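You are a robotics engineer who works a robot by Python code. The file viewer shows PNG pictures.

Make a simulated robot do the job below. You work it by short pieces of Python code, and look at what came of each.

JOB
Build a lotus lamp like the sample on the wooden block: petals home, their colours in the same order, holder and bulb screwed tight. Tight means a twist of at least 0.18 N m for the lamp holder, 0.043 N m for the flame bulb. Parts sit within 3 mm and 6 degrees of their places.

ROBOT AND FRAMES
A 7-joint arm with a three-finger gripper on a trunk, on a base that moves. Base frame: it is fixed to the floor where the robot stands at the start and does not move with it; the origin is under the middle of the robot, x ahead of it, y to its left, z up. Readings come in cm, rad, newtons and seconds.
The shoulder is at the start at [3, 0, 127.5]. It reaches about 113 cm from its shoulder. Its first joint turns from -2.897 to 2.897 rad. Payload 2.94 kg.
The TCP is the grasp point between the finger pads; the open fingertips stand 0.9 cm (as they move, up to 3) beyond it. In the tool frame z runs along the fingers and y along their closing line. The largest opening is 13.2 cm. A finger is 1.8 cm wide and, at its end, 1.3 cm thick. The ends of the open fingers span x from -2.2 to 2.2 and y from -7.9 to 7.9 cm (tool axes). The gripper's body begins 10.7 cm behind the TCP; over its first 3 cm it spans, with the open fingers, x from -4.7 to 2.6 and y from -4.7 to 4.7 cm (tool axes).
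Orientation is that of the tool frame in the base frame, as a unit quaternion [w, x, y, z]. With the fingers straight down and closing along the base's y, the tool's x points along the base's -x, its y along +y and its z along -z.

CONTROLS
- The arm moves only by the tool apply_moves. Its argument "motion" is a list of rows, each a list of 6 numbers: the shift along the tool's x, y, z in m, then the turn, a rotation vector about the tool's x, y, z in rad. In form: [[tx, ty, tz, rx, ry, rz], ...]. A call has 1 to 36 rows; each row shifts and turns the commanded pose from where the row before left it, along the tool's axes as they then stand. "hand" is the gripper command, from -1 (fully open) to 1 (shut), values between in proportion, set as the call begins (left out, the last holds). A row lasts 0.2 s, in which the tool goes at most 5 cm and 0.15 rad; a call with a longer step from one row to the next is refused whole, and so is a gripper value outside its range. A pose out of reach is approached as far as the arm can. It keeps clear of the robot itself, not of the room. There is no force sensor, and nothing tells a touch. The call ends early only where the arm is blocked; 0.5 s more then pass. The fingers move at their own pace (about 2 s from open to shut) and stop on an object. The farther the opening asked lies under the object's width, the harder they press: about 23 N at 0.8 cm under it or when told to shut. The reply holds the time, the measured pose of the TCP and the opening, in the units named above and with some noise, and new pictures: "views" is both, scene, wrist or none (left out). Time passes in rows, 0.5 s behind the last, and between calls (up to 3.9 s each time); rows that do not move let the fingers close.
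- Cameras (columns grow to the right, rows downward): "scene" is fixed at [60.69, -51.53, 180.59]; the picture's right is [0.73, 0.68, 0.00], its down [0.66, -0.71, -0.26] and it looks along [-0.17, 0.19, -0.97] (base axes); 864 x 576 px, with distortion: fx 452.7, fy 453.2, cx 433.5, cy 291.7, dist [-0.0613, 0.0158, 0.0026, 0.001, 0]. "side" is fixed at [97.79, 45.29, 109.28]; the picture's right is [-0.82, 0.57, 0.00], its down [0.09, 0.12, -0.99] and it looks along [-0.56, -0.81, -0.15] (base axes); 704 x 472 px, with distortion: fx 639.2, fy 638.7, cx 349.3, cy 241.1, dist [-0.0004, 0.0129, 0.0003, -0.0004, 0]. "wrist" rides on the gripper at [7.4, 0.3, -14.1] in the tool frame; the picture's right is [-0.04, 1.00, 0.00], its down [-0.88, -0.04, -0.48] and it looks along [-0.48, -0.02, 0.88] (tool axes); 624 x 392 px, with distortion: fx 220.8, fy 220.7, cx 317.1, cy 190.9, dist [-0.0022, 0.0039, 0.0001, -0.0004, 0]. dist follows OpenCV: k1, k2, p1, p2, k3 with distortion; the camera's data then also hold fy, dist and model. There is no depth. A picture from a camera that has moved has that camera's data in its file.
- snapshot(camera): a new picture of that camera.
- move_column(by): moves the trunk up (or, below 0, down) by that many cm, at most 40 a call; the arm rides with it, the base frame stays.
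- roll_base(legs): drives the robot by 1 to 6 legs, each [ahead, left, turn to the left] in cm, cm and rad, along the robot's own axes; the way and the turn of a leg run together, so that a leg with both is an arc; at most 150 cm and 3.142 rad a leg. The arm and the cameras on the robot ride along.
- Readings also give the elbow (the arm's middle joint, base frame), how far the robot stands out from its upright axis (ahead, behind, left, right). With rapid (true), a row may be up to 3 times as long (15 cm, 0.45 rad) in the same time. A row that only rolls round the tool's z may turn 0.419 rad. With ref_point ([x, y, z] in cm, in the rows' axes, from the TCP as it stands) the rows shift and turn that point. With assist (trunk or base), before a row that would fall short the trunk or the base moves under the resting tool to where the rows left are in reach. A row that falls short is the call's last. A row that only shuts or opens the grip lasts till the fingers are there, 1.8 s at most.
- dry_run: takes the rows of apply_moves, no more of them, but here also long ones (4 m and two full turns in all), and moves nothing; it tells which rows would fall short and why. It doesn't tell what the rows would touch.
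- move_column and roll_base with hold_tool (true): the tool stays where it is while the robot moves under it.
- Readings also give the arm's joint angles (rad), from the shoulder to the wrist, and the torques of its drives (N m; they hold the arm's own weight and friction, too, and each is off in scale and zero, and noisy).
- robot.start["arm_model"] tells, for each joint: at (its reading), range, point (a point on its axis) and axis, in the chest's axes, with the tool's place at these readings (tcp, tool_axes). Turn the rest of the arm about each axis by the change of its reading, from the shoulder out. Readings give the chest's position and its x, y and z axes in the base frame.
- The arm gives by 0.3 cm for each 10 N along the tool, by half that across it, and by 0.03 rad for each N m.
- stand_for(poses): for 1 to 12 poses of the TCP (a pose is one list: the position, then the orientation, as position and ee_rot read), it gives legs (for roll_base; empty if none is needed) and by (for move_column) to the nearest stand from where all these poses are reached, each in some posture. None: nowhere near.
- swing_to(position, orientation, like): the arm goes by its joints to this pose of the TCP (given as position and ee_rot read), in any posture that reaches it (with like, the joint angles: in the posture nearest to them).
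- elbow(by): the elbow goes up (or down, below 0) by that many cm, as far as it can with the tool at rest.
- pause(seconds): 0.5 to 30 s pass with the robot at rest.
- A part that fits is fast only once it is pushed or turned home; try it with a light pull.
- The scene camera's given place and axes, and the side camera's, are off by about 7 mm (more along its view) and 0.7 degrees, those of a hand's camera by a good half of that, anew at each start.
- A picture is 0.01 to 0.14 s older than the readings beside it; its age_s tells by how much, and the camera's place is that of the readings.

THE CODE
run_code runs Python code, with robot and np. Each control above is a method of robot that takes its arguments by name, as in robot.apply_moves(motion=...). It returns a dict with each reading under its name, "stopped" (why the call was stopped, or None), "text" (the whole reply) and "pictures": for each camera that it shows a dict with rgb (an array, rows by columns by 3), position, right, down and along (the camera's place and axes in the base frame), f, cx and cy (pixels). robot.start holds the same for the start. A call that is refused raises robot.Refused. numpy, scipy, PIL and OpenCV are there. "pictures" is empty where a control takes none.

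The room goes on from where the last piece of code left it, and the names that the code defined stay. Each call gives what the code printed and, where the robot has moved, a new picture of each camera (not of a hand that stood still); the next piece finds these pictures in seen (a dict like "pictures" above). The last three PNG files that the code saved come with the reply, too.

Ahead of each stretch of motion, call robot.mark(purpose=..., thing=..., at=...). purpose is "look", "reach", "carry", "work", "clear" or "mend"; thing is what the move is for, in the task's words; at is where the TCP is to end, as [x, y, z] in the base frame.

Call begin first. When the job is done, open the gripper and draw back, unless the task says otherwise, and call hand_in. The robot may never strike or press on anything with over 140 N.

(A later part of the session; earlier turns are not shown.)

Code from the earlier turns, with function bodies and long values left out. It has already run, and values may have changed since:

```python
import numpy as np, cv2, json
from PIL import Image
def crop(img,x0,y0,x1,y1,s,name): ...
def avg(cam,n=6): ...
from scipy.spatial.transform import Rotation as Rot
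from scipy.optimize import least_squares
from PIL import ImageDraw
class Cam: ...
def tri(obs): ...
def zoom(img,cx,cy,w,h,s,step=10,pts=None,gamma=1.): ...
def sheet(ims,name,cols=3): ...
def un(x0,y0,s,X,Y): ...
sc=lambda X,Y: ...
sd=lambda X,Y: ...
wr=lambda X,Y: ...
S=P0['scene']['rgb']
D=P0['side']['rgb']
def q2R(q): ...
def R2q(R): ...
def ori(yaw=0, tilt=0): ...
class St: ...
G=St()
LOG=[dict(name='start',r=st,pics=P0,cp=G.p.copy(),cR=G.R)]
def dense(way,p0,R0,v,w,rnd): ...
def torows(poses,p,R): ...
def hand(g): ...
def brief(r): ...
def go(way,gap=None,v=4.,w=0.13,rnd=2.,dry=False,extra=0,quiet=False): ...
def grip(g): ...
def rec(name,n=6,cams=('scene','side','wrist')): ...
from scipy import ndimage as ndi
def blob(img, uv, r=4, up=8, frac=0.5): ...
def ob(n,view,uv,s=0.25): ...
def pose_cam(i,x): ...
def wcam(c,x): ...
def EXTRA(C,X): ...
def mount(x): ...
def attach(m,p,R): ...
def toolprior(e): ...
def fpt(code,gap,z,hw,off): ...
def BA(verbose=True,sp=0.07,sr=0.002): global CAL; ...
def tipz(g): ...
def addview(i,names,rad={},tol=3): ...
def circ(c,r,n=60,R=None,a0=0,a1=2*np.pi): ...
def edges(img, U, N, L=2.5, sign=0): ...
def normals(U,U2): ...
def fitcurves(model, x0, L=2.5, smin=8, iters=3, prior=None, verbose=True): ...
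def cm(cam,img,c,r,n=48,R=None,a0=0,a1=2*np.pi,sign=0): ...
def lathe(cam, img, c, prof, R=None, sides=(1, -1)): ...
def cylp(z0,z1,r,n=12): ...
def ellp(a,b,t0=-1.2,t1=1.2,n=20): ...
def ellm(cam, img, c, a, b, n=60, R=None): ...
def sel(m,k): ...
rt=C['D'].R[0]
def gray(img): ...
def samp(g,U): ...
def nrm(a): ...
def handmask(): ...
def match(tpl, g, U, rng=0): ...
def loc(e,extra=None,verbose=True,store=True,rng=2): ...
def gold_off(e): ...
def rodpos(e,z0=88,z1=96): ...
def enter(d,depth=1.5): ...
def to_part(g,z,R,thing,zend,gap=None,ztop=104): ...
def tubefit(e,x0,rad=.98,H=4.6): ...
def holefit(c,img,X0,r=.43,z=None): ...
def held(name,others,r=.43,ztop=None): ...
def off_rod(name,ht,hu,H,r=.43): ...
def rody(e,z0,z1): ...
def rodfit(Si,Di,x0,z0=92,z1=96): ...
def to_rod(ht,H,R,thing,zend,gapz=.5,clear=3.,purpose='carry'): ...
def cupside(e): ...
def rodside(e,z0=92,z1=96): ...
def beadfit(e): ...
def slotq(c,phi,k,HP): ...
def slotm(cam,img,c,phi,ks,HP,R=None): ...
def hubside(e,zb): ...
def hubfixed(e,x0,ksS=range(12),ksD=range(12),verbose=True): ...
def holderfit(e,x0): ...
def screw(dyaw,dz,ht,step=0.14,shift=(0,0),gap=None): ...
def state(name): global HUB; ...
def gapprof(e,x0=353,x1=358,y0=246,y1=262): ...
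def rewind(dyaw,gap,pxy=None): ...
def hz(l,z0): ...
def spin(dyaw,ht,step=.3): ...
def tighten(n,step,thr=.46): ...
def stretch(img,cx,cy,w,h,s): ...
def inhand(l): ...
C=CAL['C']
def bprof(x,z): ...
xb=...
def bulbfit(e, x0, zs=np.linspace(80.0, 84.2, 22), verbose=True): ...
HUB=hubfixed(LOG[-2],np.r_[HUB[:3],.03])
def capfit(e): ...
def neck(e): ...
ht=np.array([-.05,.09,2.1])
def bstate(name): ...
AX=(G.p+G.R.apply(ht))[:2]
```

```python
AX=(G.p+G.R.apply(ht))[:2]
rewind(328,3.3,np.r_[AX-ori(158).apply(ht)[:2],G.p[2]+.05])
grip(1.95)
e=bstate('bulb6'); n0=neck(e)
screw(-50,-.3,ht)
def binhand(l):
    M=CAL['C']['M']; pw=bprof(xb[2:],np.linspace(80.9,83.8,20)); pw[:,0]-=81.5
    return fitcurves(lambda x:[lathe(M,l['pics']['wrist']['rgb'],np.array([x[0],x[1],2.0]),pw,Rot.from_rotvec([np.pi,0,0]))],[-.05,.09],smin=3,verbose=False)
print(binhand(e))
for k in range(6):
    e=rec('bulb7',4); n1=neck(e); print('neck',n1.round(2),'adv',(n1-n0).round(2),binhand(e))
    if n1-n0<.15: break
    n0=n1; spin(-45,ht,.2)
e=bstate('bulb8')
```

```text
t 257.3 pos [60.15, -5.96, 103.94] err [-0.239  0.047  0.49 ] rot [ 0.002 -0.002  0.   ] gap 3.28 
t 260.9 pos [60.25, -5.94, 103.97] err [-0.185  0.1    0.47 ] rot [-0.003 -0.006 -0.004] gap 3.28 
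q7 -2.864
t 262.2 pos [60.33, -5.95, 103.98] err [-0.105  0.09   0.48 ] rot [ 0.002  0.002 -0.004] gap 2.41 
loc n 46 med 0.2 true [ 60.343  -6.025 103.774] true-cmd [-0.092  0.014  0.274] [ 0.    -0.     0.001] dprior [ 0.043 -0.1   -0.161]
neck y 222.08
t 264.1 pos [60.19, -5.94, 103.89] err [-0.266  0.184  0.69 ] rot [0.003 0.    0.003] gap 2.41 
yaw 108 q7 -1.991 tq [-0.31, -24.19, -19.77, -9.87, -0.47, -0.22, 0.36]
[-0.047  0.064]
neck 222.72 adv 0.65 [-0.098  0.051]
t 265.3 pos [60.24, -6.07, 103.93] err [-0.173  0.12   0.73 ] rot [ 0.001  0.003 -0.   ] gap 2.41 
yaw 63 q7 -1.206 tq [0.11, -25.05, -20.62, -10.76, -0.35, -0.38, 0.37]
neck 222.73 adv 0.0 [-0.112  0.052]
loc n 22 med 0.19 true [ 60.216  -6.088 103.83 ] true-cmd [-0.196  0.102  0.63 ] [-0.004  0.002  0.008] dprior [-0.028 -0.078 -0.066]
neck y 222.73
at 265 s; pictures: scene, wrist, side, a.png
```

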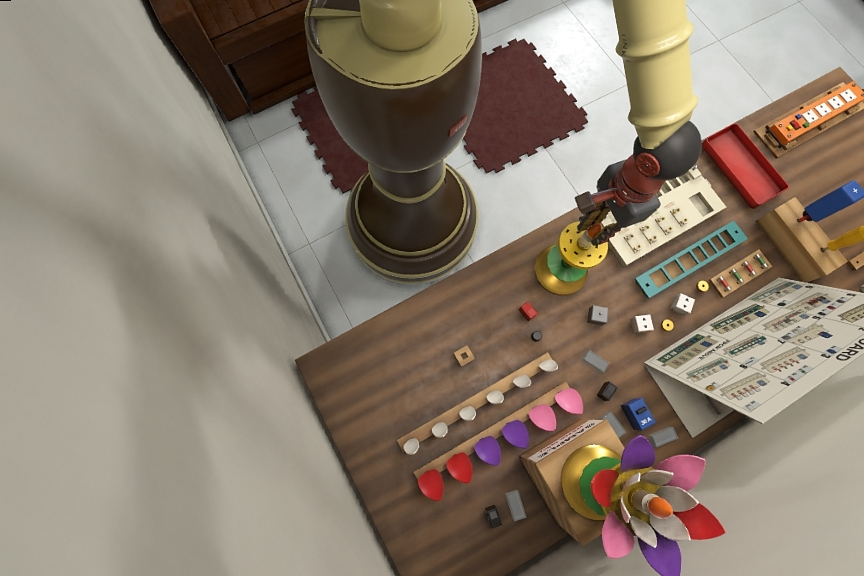

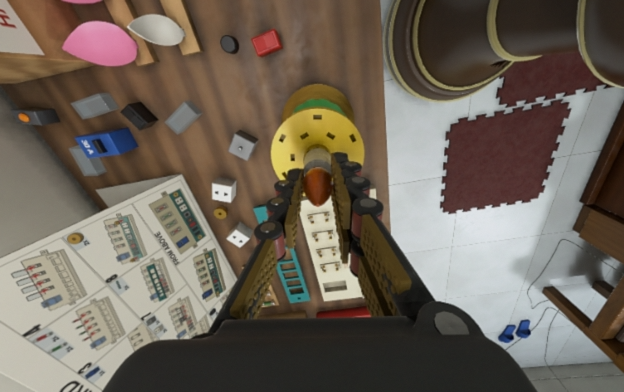

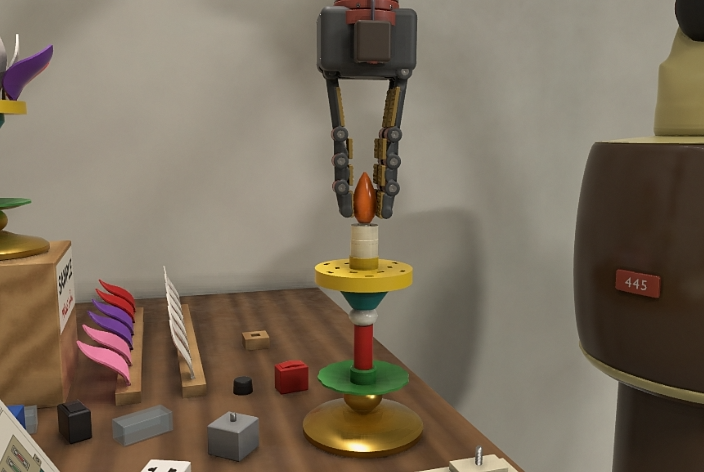

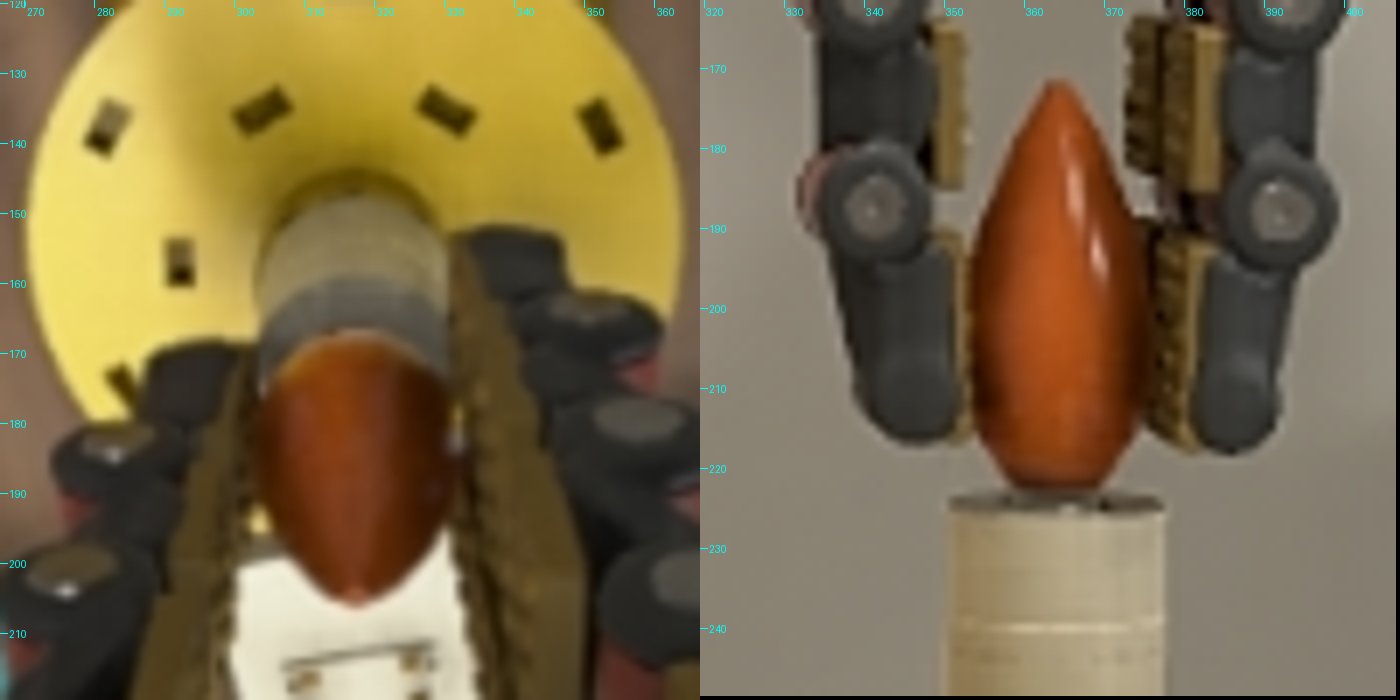

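```python
def bz(l,sides=(-1,)):
    pr=bprof(xb[2:],np.r_[np.linspace(79.75,80.1,8),np.linspace(83.2,84.4,16)]); pr[:,0]-=81.5
    return fitcurves(lambda x:[lathe(C['D'],l['pics']['side']['rgb'],np.r_[HUB[:2],x[1]]+rt*x[0],pr,sides=sides)],[0,102.0],smin=3,verbose=False)
for l in LOG[-6:]: print(l['name'],bz(l),neck(l).round(2))
spin(-30,ht,.12); spin(-5,ht,.02)
print([robot.pause(seconds=.5)['joint torques'][6] for _ in range(3)])
e=bstate('bulb9'); print(bz(e),binhand(e),bz(e,(1,-1)),bz(LOG[-2],(1,-1)))
```

```text
bulb4 [  0.035 102.082] 220.6
bulb5 [  0.063 101.889] 222.12
bulb6 [  0.027 101.949] 222.08
bulb7 [  0.025 101.908] 222.72
bulb7 [  0.063 101.793] 222.73
bulb8 [  0.061 101.791] 222.73
t 266.7 pos [60.2, -6.06, 103.91] err [-0.162  0.147  0.71 ] rot [0.001 0.002 0.   ] gap 2.41 
yaw 33 q7 -0.684 tq [0.71, -26.32, -20.29, -9.94, -0.63, 0.22, 0.31]
t 267.9 pos [60.2, -6.06, 103.91] err [-0.153  0.147  0.71 ] rot [ 0.002  0.    -0.002] gap 2.41 
yaw 28 q7 -0.597 tq [1.04, -26.23, -19.97, -9.48, -0.59, 0.05, 0.31]
[0.2, 0.4, 0.2]
loc n 53 med 0.14 true [ 60.16   -6.096 103.731] true-cmd [-0.193  0.111  0.531] [-0.001  0.004 -0.001] dprior [-0.01  -0.103 -0.132]
neck y 222.94
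[  0.059 101.784] [-0.106  0.063] [  0.058 101.789] [  0.051 101.783]
at 269 s; pictures: scene, wrist, side, a.png
```

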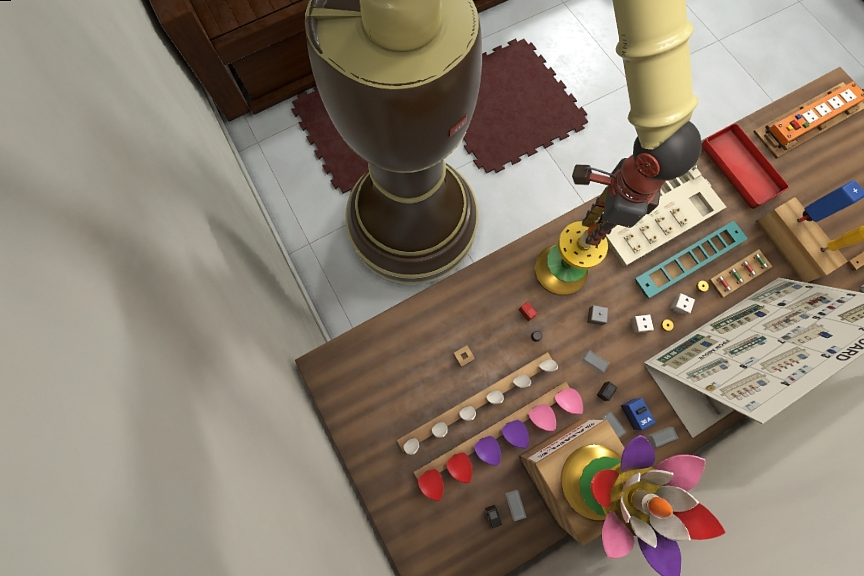

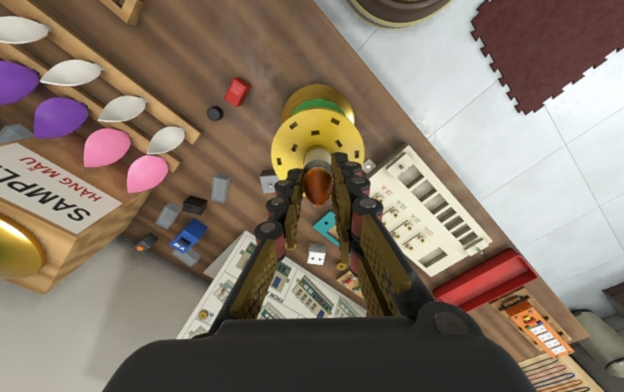

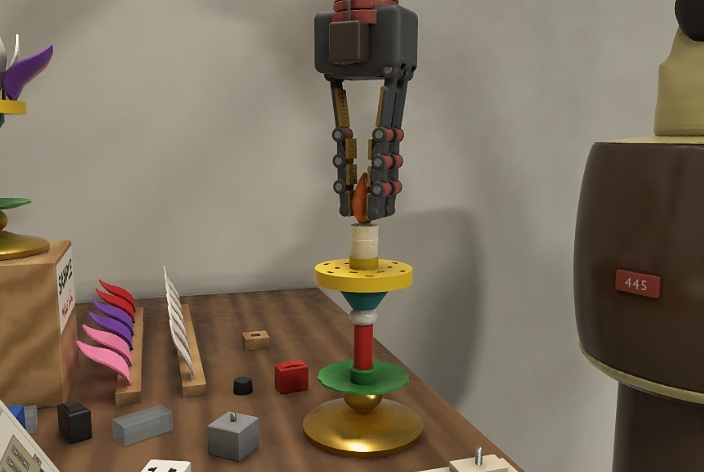

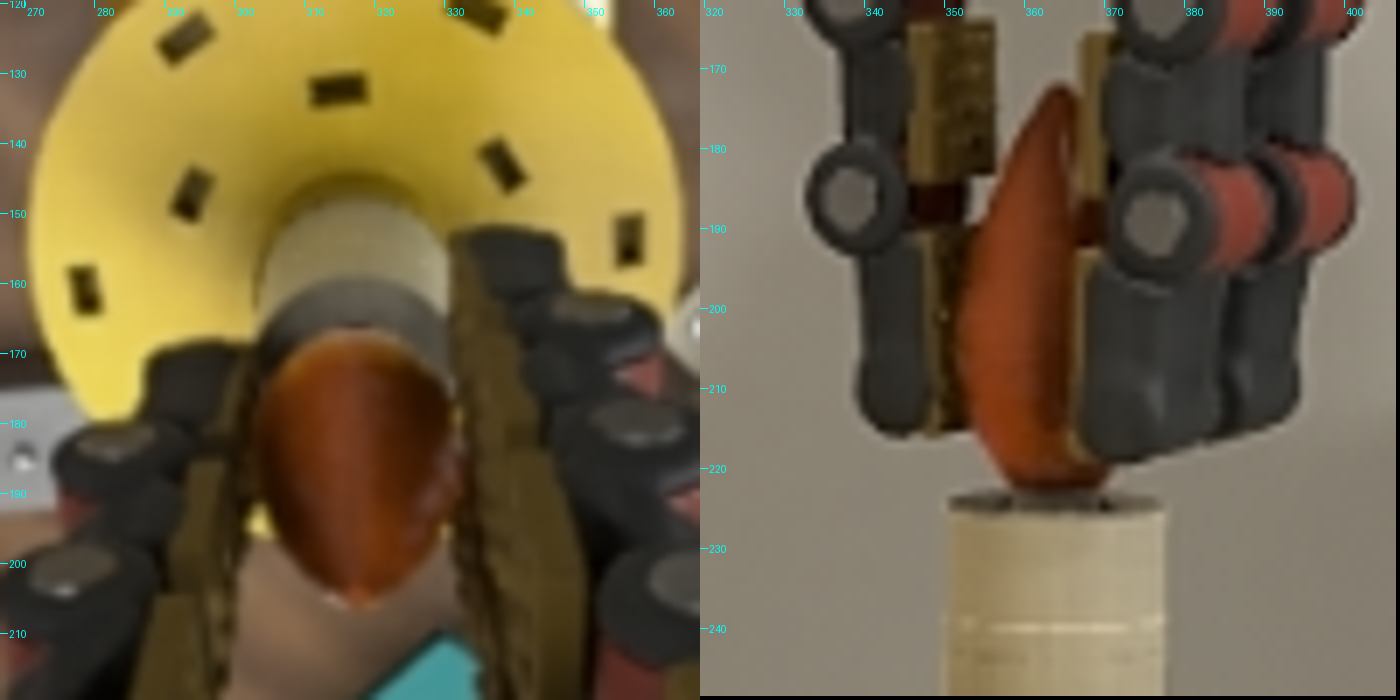

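```python
for k in range(4):
    r=spin(-45,ht,.2); e=rec('bulb10',4); loc(e,verbose=False); print('neck',neck(e).round(2),binhand(e),e['T'][0][2].round(2))
    if r['joint torques'][6]>.41: break
e=bstate('bulb11')
```

```text
t 270.6 pos [59.94, -6.04, 103.77] err [-0.341  0.136  0.57 ] rot [-0.002 -0.002 -0.008] gap 2.41 
yaw -17 q7 0.176 tq [0.91, -25.81, -18.73, -7.75, -0.78, 1.17, 0.25]
neck 223.59 [-0.094  0.067] 103.68
t 271.9 pos [59.92, -5.99, 103.74] err [-0.332  0.112  0.54 ] rot [-0.003 -0.001 -0.005] gap 2.41 
yaw -62 q7 0.967 tq [0.92, -25.78, -18.29, -7.6, -0.59, 1.25, 0.27]
neck 225.16 [-0.114  0.066] 103.73
t 273.1 pos [60.03, -5.99, 103.76] err [-0.254  0.04   0.56 ] rot [-0.002  0.003 -0.01 ] gap 2.38 
yaw -107 q7 1.744 tq [-0.02, -25.4, -19.08, -8.5, -0.32, 1.39, 0.32]
neck 223.86 [-0.066  0.051] 103.64
t 274.3 pos [60.01, -6.02, 103.76] err [-0.347 -0.019  0.56 ] rot [-0.001 -0.002 -0.009] gap 2.38 
yaw -152 q7 2.543 tq [-1.13, -27.15, -20.65, -8.98, -0.15, 0.54, 0.36]
neck 223.82 [-0.002  0.035] 103.58
loc n 15 med 0.23 true [ 60.213  -6.012 103.583] true-cmd [-0.144 -0.011  0.383] [-0.005 -0.001  0.008] dprior [ 0.154 -0.072 -0.101]
neck y 223.82
at 274 s; pictures: scene, wrist, side, a.png
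```

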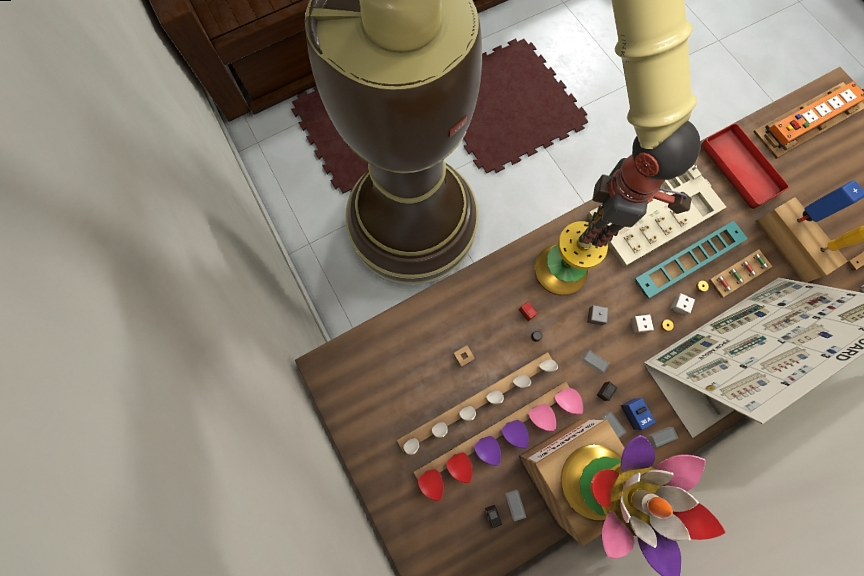

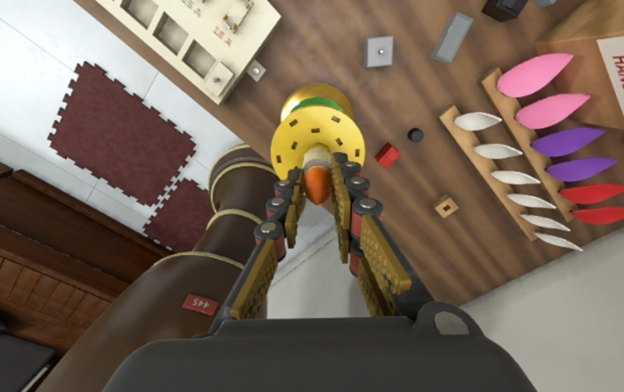

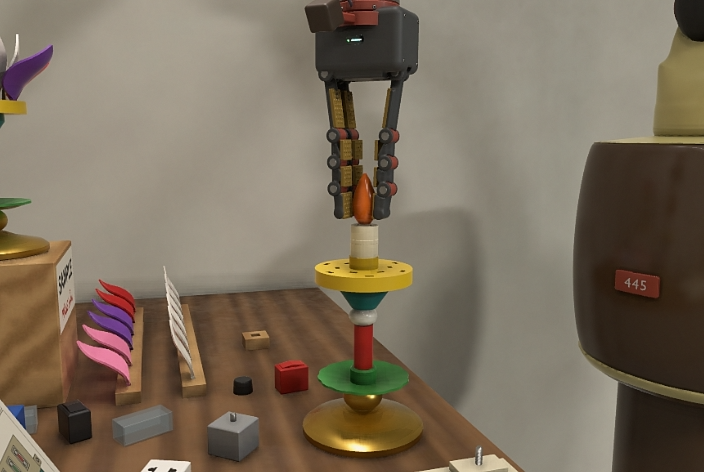

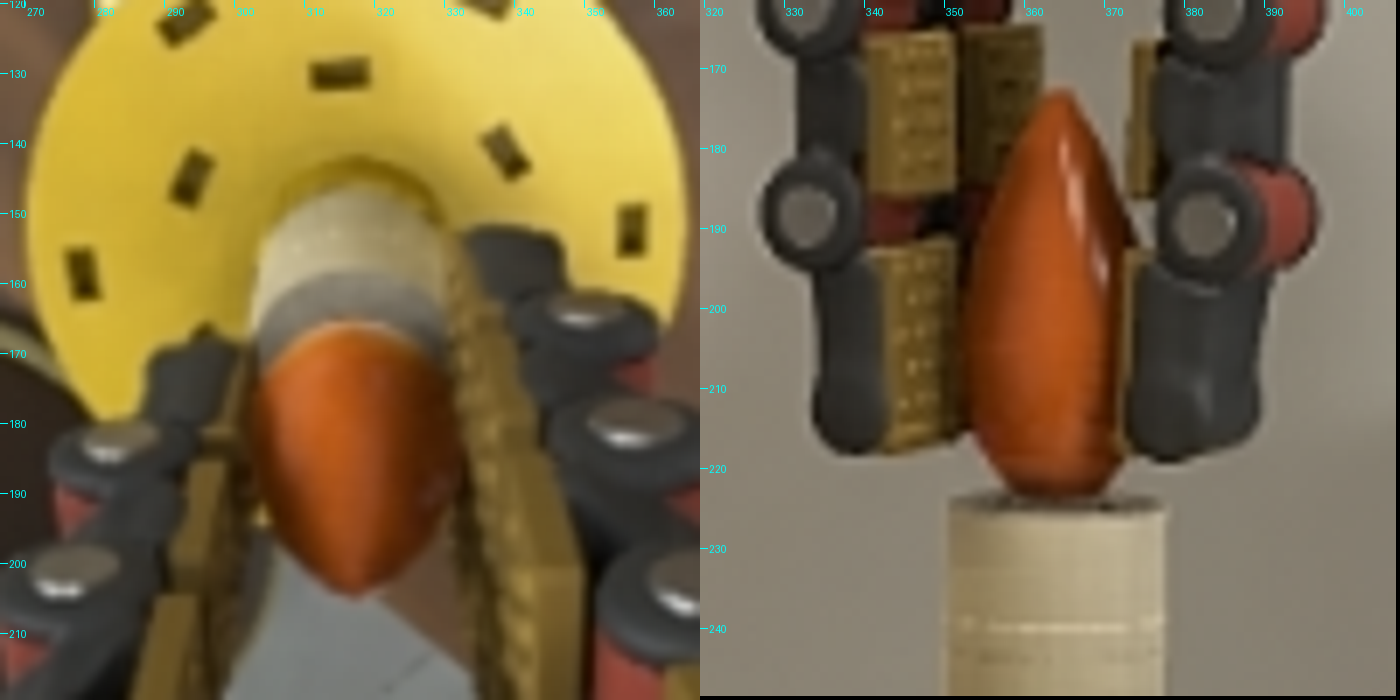

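```python
r=spin(-6,ht,.02)
tq=[r['joint torques'][6]]+[robot.pause(seconds=.5)['joint torques'][6] for _ in range(5)]; print(tq,np.mean(tq))
z=[l['r']['joint torques'][6] for l in LOG if not l['name'].startswith(('screw','bulb','regrip','look'))]; print('idle',np.mean(z),np.std(z),len(z))
```

```text
t 275.8 pos [60.04, -5.98, 103.75] err [-0.328  0.022  0.55 ] rot [-0.001 -0.004 -0.008] gap 2.38 
yaw -158 q7 2.648 tq [-1.11, -25.39, -19.73, -9.29, 0.08, 0.68, 0.51]
[0.51, 0.39, 0.45, 0.47, 0.36, 0.48] 0.44333333333333336
idle 0.3258695652173913 0.044014626371168625 46
at 278 s; pictures: scene, wrist, side
```

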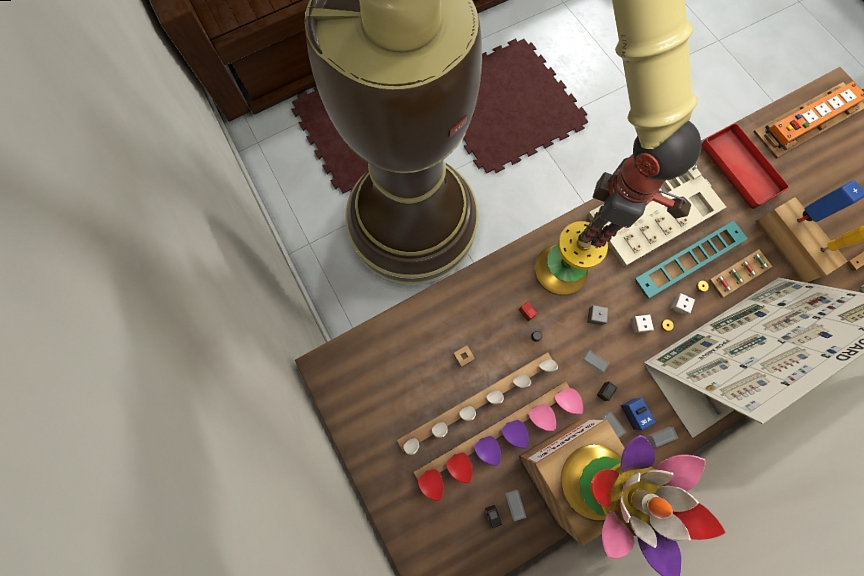

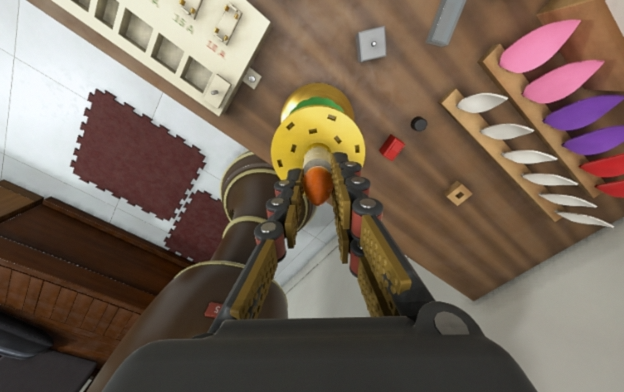

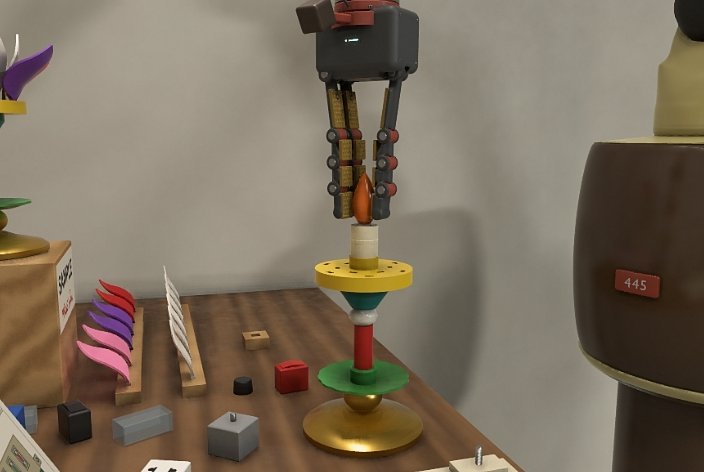

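```python
L={l['name']:l for l in LOG}
zoom(L['bulb_grip']['pics']['wrist']['rgb'],140,170,280,340,3.6,step=20).save('a.png')
zoom(L['red_grip']['pics']['wrist']['rgb'],130,295,260,170,5,step=20).save('b.png')
zoom(L['screw13']['pics']['side']['rgb'],140,338,150,150,8).save('c.png')
print({v:LOG[v]['name'] for v in CAL['C'] if not isinstance(v,str)})
```

```text
{0: 'start', 1: 'look1', 2: 'gold_pre', 3: 'gold_grip', 4: 'gold_hover', 8: 'green_pre', 9: 'green_grip', 14: 'red_grip', 19: 'white_pre', 20: 'white_grip', 23: 'teal_pre', 24: 'teal_grip', 32: 'yellow_grip'}
at 278 s; pictures: a.png, b.png, c.png
```

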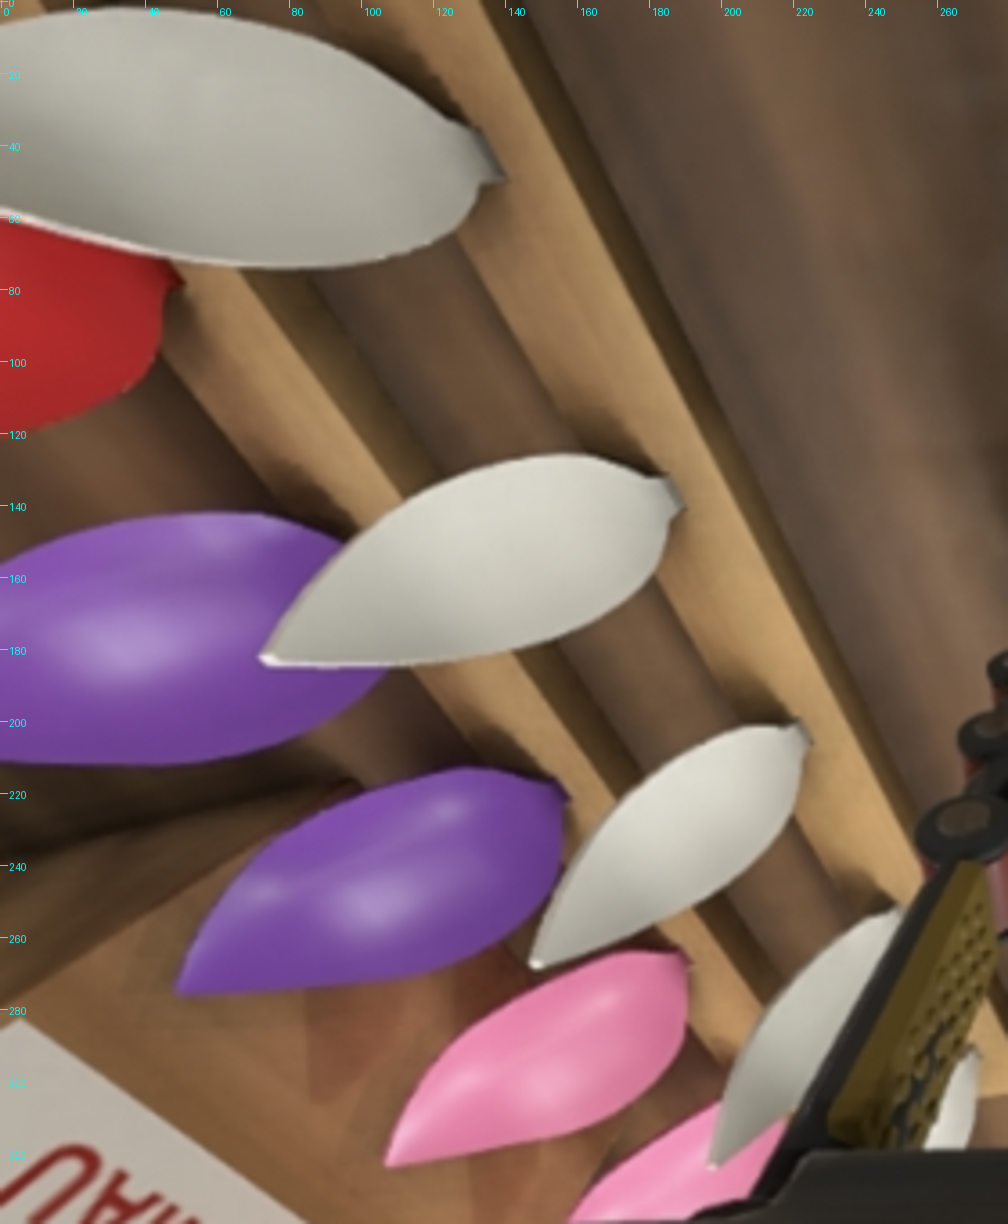

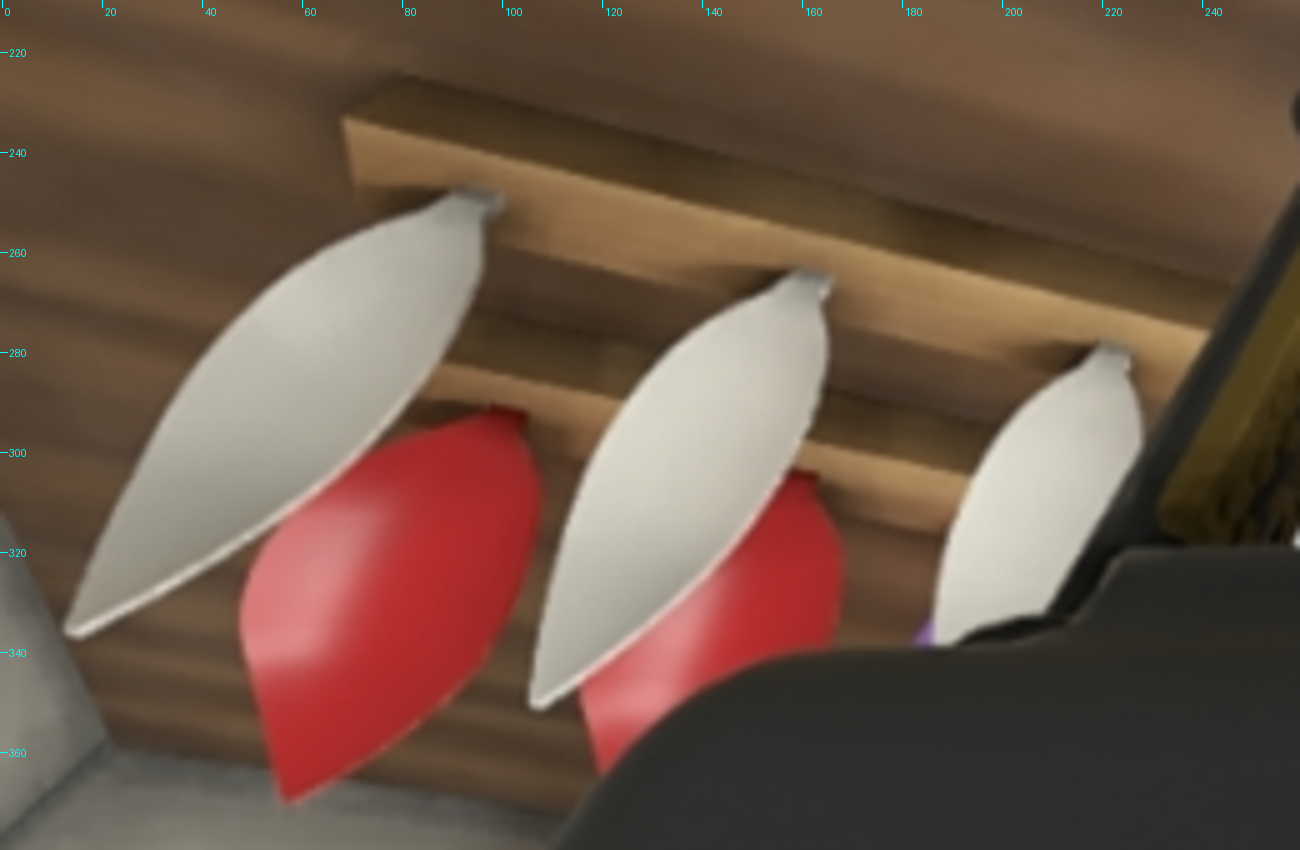

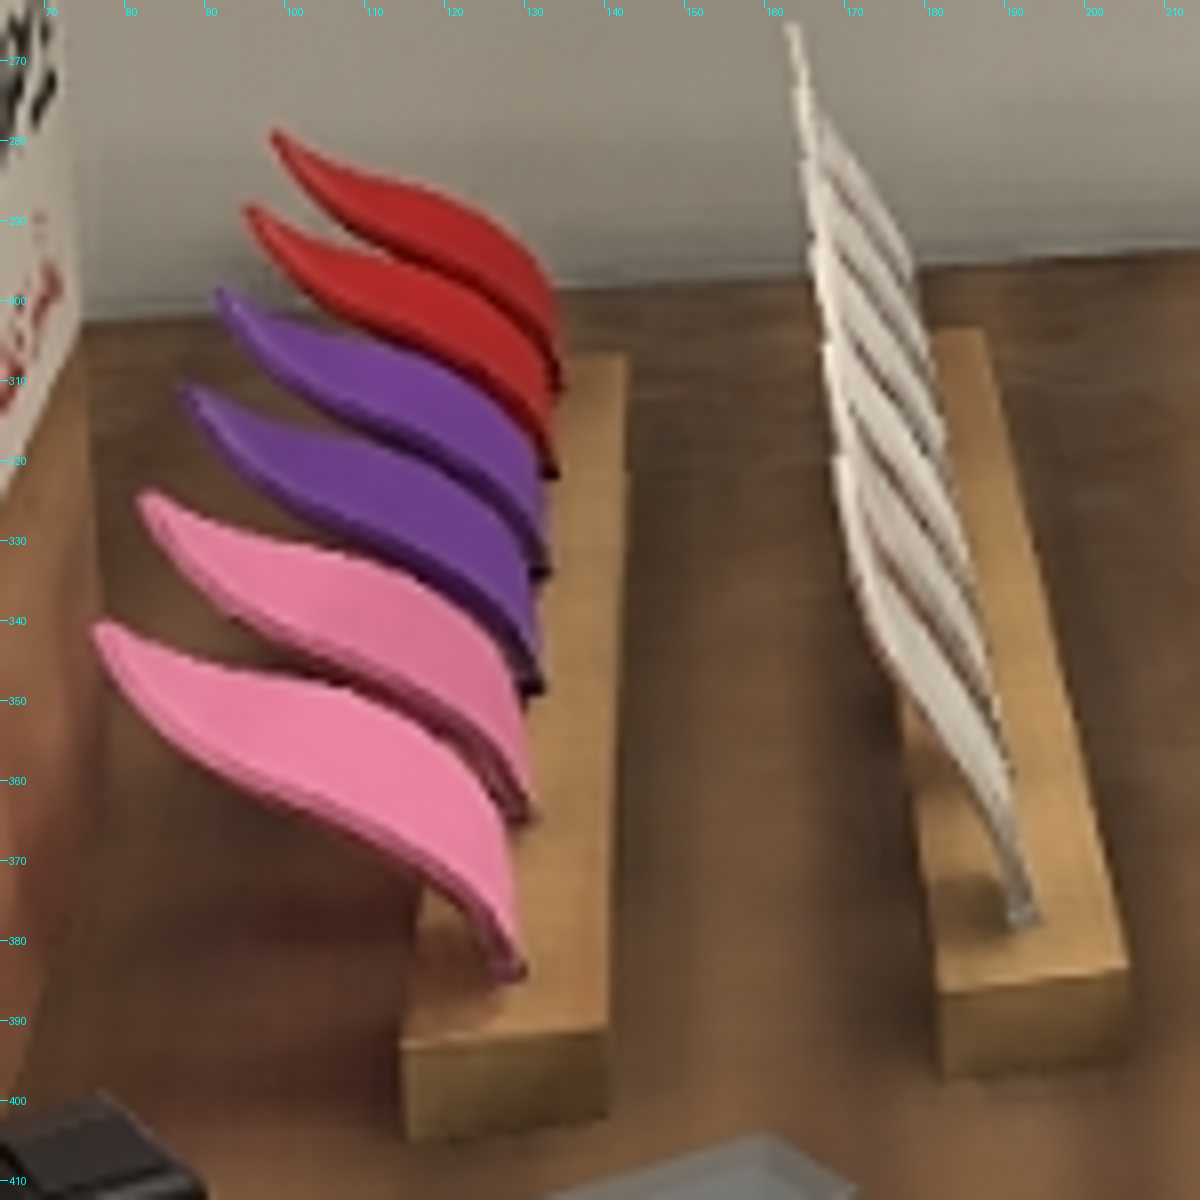

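```python
C=CAL['C']; c14=C[14]
loc(L['bulb_grip']); loc(L['bulb_pre']); loc(L['holder_grip'],verbose=False)
for n,a,b in [('w0 tip',(163.6,265.5),(13.5,336.5)),('w1 tip',(164.3,273.5),(106.5,351)),('r0 tip',(98.5,278.7),(57,370)),('r0 root',(133.5,310.5),(101.5,291.5)),('r1 root',(132.7,321.3),(160,304))]:
    print(n,*tri([(C['D'],np.array(a)),(c14,np.array(b))]))
for n,a,b in [('w5 tip',(169.3,319.5),(331.3,189.3)),('w5 root',(192,377.7),(332,156.3)),('p5 tip',(76.7,340.5),(324,201)),('p4 tip',(82.3,324),(298.7,200.3))]:
    print(n,*tri([(C['D'],np.array(a)),(C[1],np.array(b))]))
for u in[(95.5,248.5),(161.5,264),(222.5,279),(68,233)]: print(c14.onz(np.array(u),79.1))
print(C['D'].onz(np.array([(127.8,384.3),(192,377.7),(114.7,392.7),(140.5,390.7),(182,386.3),(205.3,383.3)]),79.1)); print(C['D'].onz(np.array([(115.5,404.8),(140.7,402),(182.3,397.5),(205.7,395)]),77.7))
```

```text
few landmarks 1
few landmarks 1
few landmarks 0
w0 tip [ 63.214 -59.718  86.83 ] [array([0. , 0.1]), array([-0.2,  0.2])]
w1 tip [ 65.289 -53.266  86.815] [array([0. , 0.1]), array([-0.2,  0.2])]
r0 tip [ 73.142 -62.905  85.13 ] [array([0.1, 0.2]), array([-0.4,  0.4])]
r0 root [ 68.106 -61.368  79.222] [array([0.3, 0.5]), array([-0.8,  0.8])]
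r1 root [ 70.142 -54.842  79.237] [array([0.3, 0.5]), array([-0.6,  0.7])]
w5 tip [ 73.43  -27.463  86.6  ] [array([0.4, 0.7]), array([-0.1,  0.4])]
w5 root [ 71.183 -26.693  79.085] [array([0.1, 0.1]), array([-0. ,  0.1])]
p5 tip [ 83.38  -30.49   84.986] [array([0.3, 0.5]), array([-0.1,  0.2])]
p4 tip [ 81.338 -37.069  85.037] [array([0.1, 0.3]), array([-0. ,  0.1])]
[ 60.946 -59.161  79.1  ]
[ 62.911 -52.675  79.1  ]
[ 64.991 -46.113  79.1  ]
[ 58.914 -61.083  79.1  ]
[[ 78.325 -28.938  79.1  ]
 [ 71.192 -26.7    79.1  ]
 [ 80.311 -27.184  79.1  ]
 [ 77.672 -26.112  79.1  ]
 [ 73.199 -24.706  79.1  ]
 [ 70.547 -24.053  79.1  ]]
[[ 80.343 -26.988  77.7  ]
 [ 77.699 -26.155  77.7  ]
 [ 73.213 -24.706  77.7  ]
 [ 70.619 -23.859  77.7  ]]
at 278 s; pictures: none, as the robot has not moved
```

```python
from scipy.interpolate import CubicSpline, PchipInterpolator
from scipy.spatial import cKDTree
from math import comb
NS,NU=48,9
sg=np.linspace(0,1,NS); ug=np.linspace(-1,1,NU)
BZ=np.array([comb(4,i)*sg**i*(1-sg)**(4-i) for i in range(5)]).T
WK=np.array([0,.08,.2,.38,.56,.74,.88,1.]); WB=CubicSpline(WK,np.eye(8))(sg)
def pmesh(q):
    # petal frame: x outward, y across, z up from the slot's mouth; q: 4 bezier n, 5 bezier z, 8 half widths, 2 cup, thickness
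    n=BZ@np.r_[0,q[:4]]; z=BZ@q[4:9]; w=WB@q[9:17]; dn=np.gradient(n);dz=np.gradient(z); l=np.hypot(dn,dz); Nx=-dz/l; Nz=dn/l
    cup=(q[17]*w+q[18]*w*w)[:,None]*ug**2
    Mid=np.stack([n[:,None]+Nx[:,None]*cup,w[:,None]*ug,z[:,None]+Nz[:,None]*cup],-1)
    Nn=np.stack([Nx,0*Nx,Nz],-1)[:,None,:]
    return np.concatenate([Mid+Nn*q[19]/2,(Mid-Nn*q[19]/2)[:,::-1]],1)   # NS x 2NU ring
ii,jj=np.meshgrid(np.arange(NS-1),np.arange(2*NU),indexing='ij'); j2=(jj+1)%(2*NU)
QUADS=np.stack([ii*2*NU+jj,ii*2*NU+j2,(ii+1)*2*NU+j2,(ii+1)*2*NU+jj],-1).reshape(-1,4)
def raster(U,quads,o,shape,k):
    m=np.zeros(shape,np.uint8); P=np.round(((U-o)*k)*16).astype(np.int32)
    for qd in quads: cv2.fillConvexPoly(m,P[qd],1,8,4)
    return m
def contour(U,quads,k=8,step=1.3):
    o=U.min(0)-3; sh=tuple(np.ceil((U.max(0)+3-o)*k).astype(int)[::-1])
    m=raster(U,quads,o,sh,k); cs,_=cv2.findContours(m,cv2.RETR_EXTERNAL,cv2.CHAIN_APPROX_NONE); c=max(cs,key=len)[:,0].astype(float)
    c=ndi.gaussian_filter1d(c,3,axis=0,mode='wrap'); t=np.roll(c,-5,0)-np.roll(c,5,0); t/=np.linalg.norm(t,axis=1,keepdims=True)+1e-9; N=np.c_[t[:,1],-t[:,0]]
    tst=np.clip(np.round(c+3*N).astype(int),0,np.array(sh[::-1])-1)
    if m[tst[:,1],tst[:,0]].mean()>.5: N=-N
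    s=slice(None,None,max(1,int(step*k))); c=c[s]/k+o; N=N[s]
    return c,N,cKDTree(U).query(c)[1]
def edges2(img,U,N,L,inside=None):
    t=np.arange(-L-1,L+1.01,.125); P=U[:,None,:]+t[None,:,None]*N[:,None,:]; Tn=np.c_[-N[:,1],N[:,0]]; f=img.astype(np.float32); V=0
    for k in(-.6,0,.6):
        Q=(P+k*Tn[:,None,:]).astype(np.float32); V=V+cv2.remap(f,Q[...,0],Q[...,1],cv2.INTER_CUBIC,borderMode=cv2.BORDER_REPLICATE)/3
    dV=ndi.gaussian_filter1d(V,3,axis=1,order=1)*8; g=np.linalg.norm(dV,axis=2)
    if inside is not None:
        ins=inside(V); g=g*np.clip(np.roll(ins,9,1)-np.roll(ins,-9,1),.0,1)
    g[:,:8]=0;g[:,-8:]=0; k=g.argmax(1); s=g[np.arange(len(k)),k]; s[(k<=8)|(k>=len(t)-9)]=0
    return t[k],s
def ins_white(V):
    mx=V.max(-1);mn=V.min(-1); return np.clip((.27-(mx-mn)/(mx+1))/.1,0,1)*np.clip((mx-60)/30,0,1)
def ins_col(V):
    r,g,b=V[...,0],V[...,1],V[...,2]; mx=V.max(-1)+1
    return np.clip((np.maximum((b-g)/mx+.04,(r-2.0*g)/mx+.03))/.08,0,1)
def silfit(geom,x0,views,L=2.5,iters=3,prior=None,smin=5,verbose=True,x_prior=None):
    # geom(x)-> list of (vertices, quads); views: list of (cam or function of x, img, index in geom, inside, keep)
    x=np.array(x0,float); xp=x.copy() if x_prior is None else np.array(x_prior,float)
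    cam=lambda c,x: c(x) if callable(c) else c
    for it in range(iters):
        Gm=geom(x); tg=[]
        for c,img,gi,inside,keep in views:
            V,Q=Gm[gi]; U=cam(c,x).proj(V); Cn,N,idx=contour(U,Q); d,s=edges2(img,Cn,N,L if it==0 else min(L,1.6),inside)
            k=(s>smin)&(Cn[:,0]>2)&(Cn[:,1]>2)&(Cn[:,0]<img.shape[1]-3)&(Cn[:,1]<img.shape[0]-3)
            if keep is not None: k&=keep(Cn,idx)
            tg.append((idx[k],(U[idx]+d[:,None]*N)[k],N[k],Cn[k],(Cn+d[:,None]*N)[k]))
        def f(y):
            Gm=geom(y); o=[((cam(v[0],y).proj(Gm[v[2]][0][t[0]])-t[1])*t[2]).sum(1)/.25 for v,t in zip(views,tg) if len(t[0])]
            if prior is not None: o.append((y-xp)/np.array(prior))
            return np.concatenate(o)
        s=least_squares(f,x,loss='cauchy',f_scale=1.5,x_scale=prior if prior is not None else 1.,max_nfev=25); x=s.x
    if verbose: print('sil n',[len(t[0]) for t in tg] if len(tg)<8 else len(s.fun),'med px',(np.median(abs(s.fun))*.25).round(3))
    silfit.tg=tg; silfit.s=s
    return x
def Rz(a): return Rot.from_rotvec([0,0,a])
HMbig=cv2.dilate(handmask(),np.ones((5,5),np.uint8))
def nohand(Cn,idx): return HMbig[np.clip(Cn[:,1].astype(int),0,391),np.clip(Cn[:,0].astype(int),0,623)]==0
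def rackfit(q0,root0,inside,vs,L=3.5):
    def geom(x):
        V=pmesh(x[:20]).reshape(-1,3); a=x[22]; R=Rz(a); t=R.apply([0,1,0]); W_=R.apply(V)
        return [(np.array([x[20],x[21],79.1])+t*x[23]*k+W_,QUADS) for k in range(6)]
    views=[]
    for v,ks in vs:
        img={'S':S,'D':D}[v] if isinstance(v,str) else LOG[v]['pics']['wrist']['rgb']; c=C[v] if v in C else LOG[v]['cam']
        views+=[(c,img,k,inside,None if isinstance(v,str) else nohand) for k in ks]
    x=np.r_[q0,root0,-.307,6.8]; pr=np.r_[[.6]*9,[.3]*8,.2,.1,.05,.1,.1,.02,.05]; pr[4]=.1
    x=silfit(geom,x,views,L=L,iters=4,prior=pr); return x,geom,views
qw=np.array([.5,1.9,2.3,2.33, .25,2,3.8,5.7,7.65, .38,.8,1.3,1.55,1.42,1.0,.55,.08, .2,0,.24])
vsW=[('S',range(6)),('D',[5]),(1,[0,1,2,4,5]),(2,[2,3,4]),(4,[2,3,4,5]),(8,[1,2,3]),(9,[1,2,3]),(14,[0,1])]
xw,gw,vw=rackfit(qw,[60.98,-59.15],ins_white,vsW); print(xw)
def show(geom,x,v,box,s):
    c=C[v] if v in C else LOG[v]['cam']; img={'S':S,'D':D}[v] if isinstance(v,str) else LOG[v]['pics']['wrist']['rgb']
    return zoom(img,*box,s,pts=[contour(c.proj(V),Q)[0] for V,Q in geom(x) if np.abs(c.proj(V)-box[:2]).max()<200])
sheet([show(gw,xw,14,(130,295,260,170),2.7),show(gw,xw,'D',(180,330,70,120),4),show(gw,xw,1,(250,175,180,70),3.9),show(gw,xw,'S',(480,405,170,110),4)],'a.png',2)
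```

```text
sil n 2194 med px 0.13
[ -0.523   2.58    2.142   2.408   0.203   1.818   4.585   5.512   7.668   0.409   0.578   1.235   1.657   1.553   1.127   0.663   0.086  -0.03
   0.131   0.191  60.932 -59.007  -0.306   6.779]
at 278 s; pictures: a.png
```

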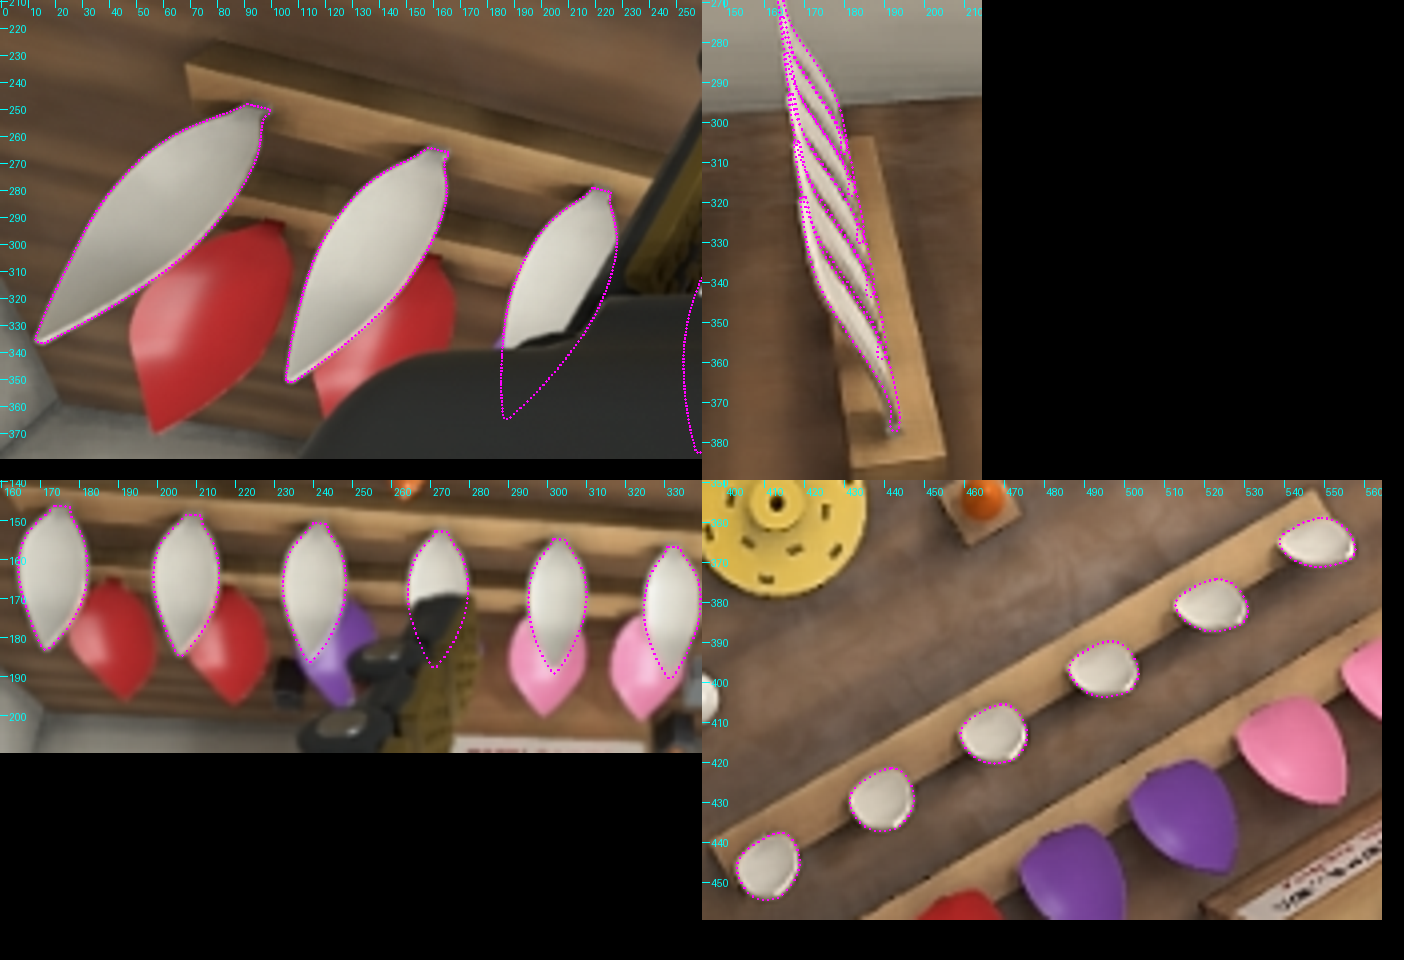

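```python
qo=np.array([.4,2.6,4.6,5.27, .25,2,3.0,4.2,5.95, .4,.9,1.8,2.35,2.2,1.6,.9,.08, 0,.1,.2])
idx={l['name']:i for i,l in enumerate(LOG)}
vsO=[('S',range(6)),('D',[0,5]),(1,[0,1,4,5]),(2,[2,3]),(4,[1,2,3,4,5]),(8,[1,2]),(14,[0]),(idx['screw13'],[4,5]),(idx['bulb11'],[2,3,4,5]),(idx['bulb9'],[3,4,5]),(idx['screw1'],range(6))]
xo,go_,vo=rackfit(qo,[68.05,-61.25],ins_col,vsO,L=4)
xo,go_,vo=rackfit(xo[:20],xo[20:22],ins_col,vsO,L=2.5); print(xo)
sheet([show(go_,xo,14,(130,310,200,140),3.5),show(go_,xo,'D',(105,330,90,120),4),show(go_,xo,4,(110,215,200,100),3.5),show(go_,xo,'S',(500,445,175,120),4)],'a.png',2)
im=Image.new('RGB',(1300,700),'white'); d=ImageDraw.Draw(im); k=70
for j,(q,ox) in enumerate([(xw[:20],60),(xo[:20],330)]):
    V=pmesh(q)
    for col,u in[('red',0),('blue',NU//2),('blue',NU+NU//2),('red',2*NU-1),('green',2)]:
        d.line([(ox+k*p[0],650-k*p[2]) for p in V[:,u]],fill=col)
    for u in(0,NU-1): d.line([(850+270*j+k*p[1],650-k*p[2]) for p in V[:,u]],fill='black')
    print(np.c_[V[:,NU//2,0],V[:,NU//2,2],V[:,0,0],V[:,0,2],V[:,0,1]][::4])
for z in range(9): d.line([(0,650-k*z),(1300,650-k*z)],fill=(220,220,220))
im.save('b.png')
```

```text
sil n 2958 med px 0.342
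sil n 2959 med px 0.339
[  0.2     2.844   4.718   5.387   0.086   1.486   3.107   3.507   5.978   0.342   0.721   1.865   2.515   2.48    1.921   1.212   0.166   0.167
   0.089   0.109  67.908 -61.175  -0.304   6.754]
[[-0.093  0.18  -0.102  0.177 -0.409]
 [-0.132  0.809 -0.161  0.812 -0.602]
 [ 0.054  1.483 -0.058  1.526 -1.077]
 [ 0.371  2.173  0.164  2.281 -1.454]
 [ 0.749  2.86   0.49   3.007 -1.626]
 [ 1.132  3.527  0.858  3.682 -1.667]
 [ 1.479  4.166  1.216  4.3   -1.619]
 [ 1.763  4.774  1.536  4.869 -1.489]
 [ 1.974  5.358  1.802  5.41  -1.29 ]
 [ 2.113  5.932  2.002  5.953 -1.051]
 [ 2.198  6.52   2.143  6.526 -0.773]
 [ 2.258  7.153  2.248  7.154 -0.421]]
[[-0.054  0.096 -0.12   0.109 -0.342]
 [ 0.118  0.594 -0.04   0.678 -0.764]
 [ 0.458  1.088  0.079  1.406 -1.6  ]
 [ 0.921  1.567  0.377  2.16  -2.213]
 [ 1.468  2.025  0.884  2.777 -2.466]
 [ 2.065  2.464  1.485  3.284 -2.549]
 [ 2.678  2.89   2.112  3.712 -2.54 ]
 [ 3.281  3.314  2.741  4.055 -2.407]
 [ 3.847  3.752  3.352  4.342 -2.15 ]
 [ 4.356  4.228  3.922  4.635 -1.813]
 [ 4.79   4.771  4.454  4.995 -1.391]
 [ 5.137  5.416  4.964  5.489 -0.792]]
at 278 s; pictures: a.png, b.png
```

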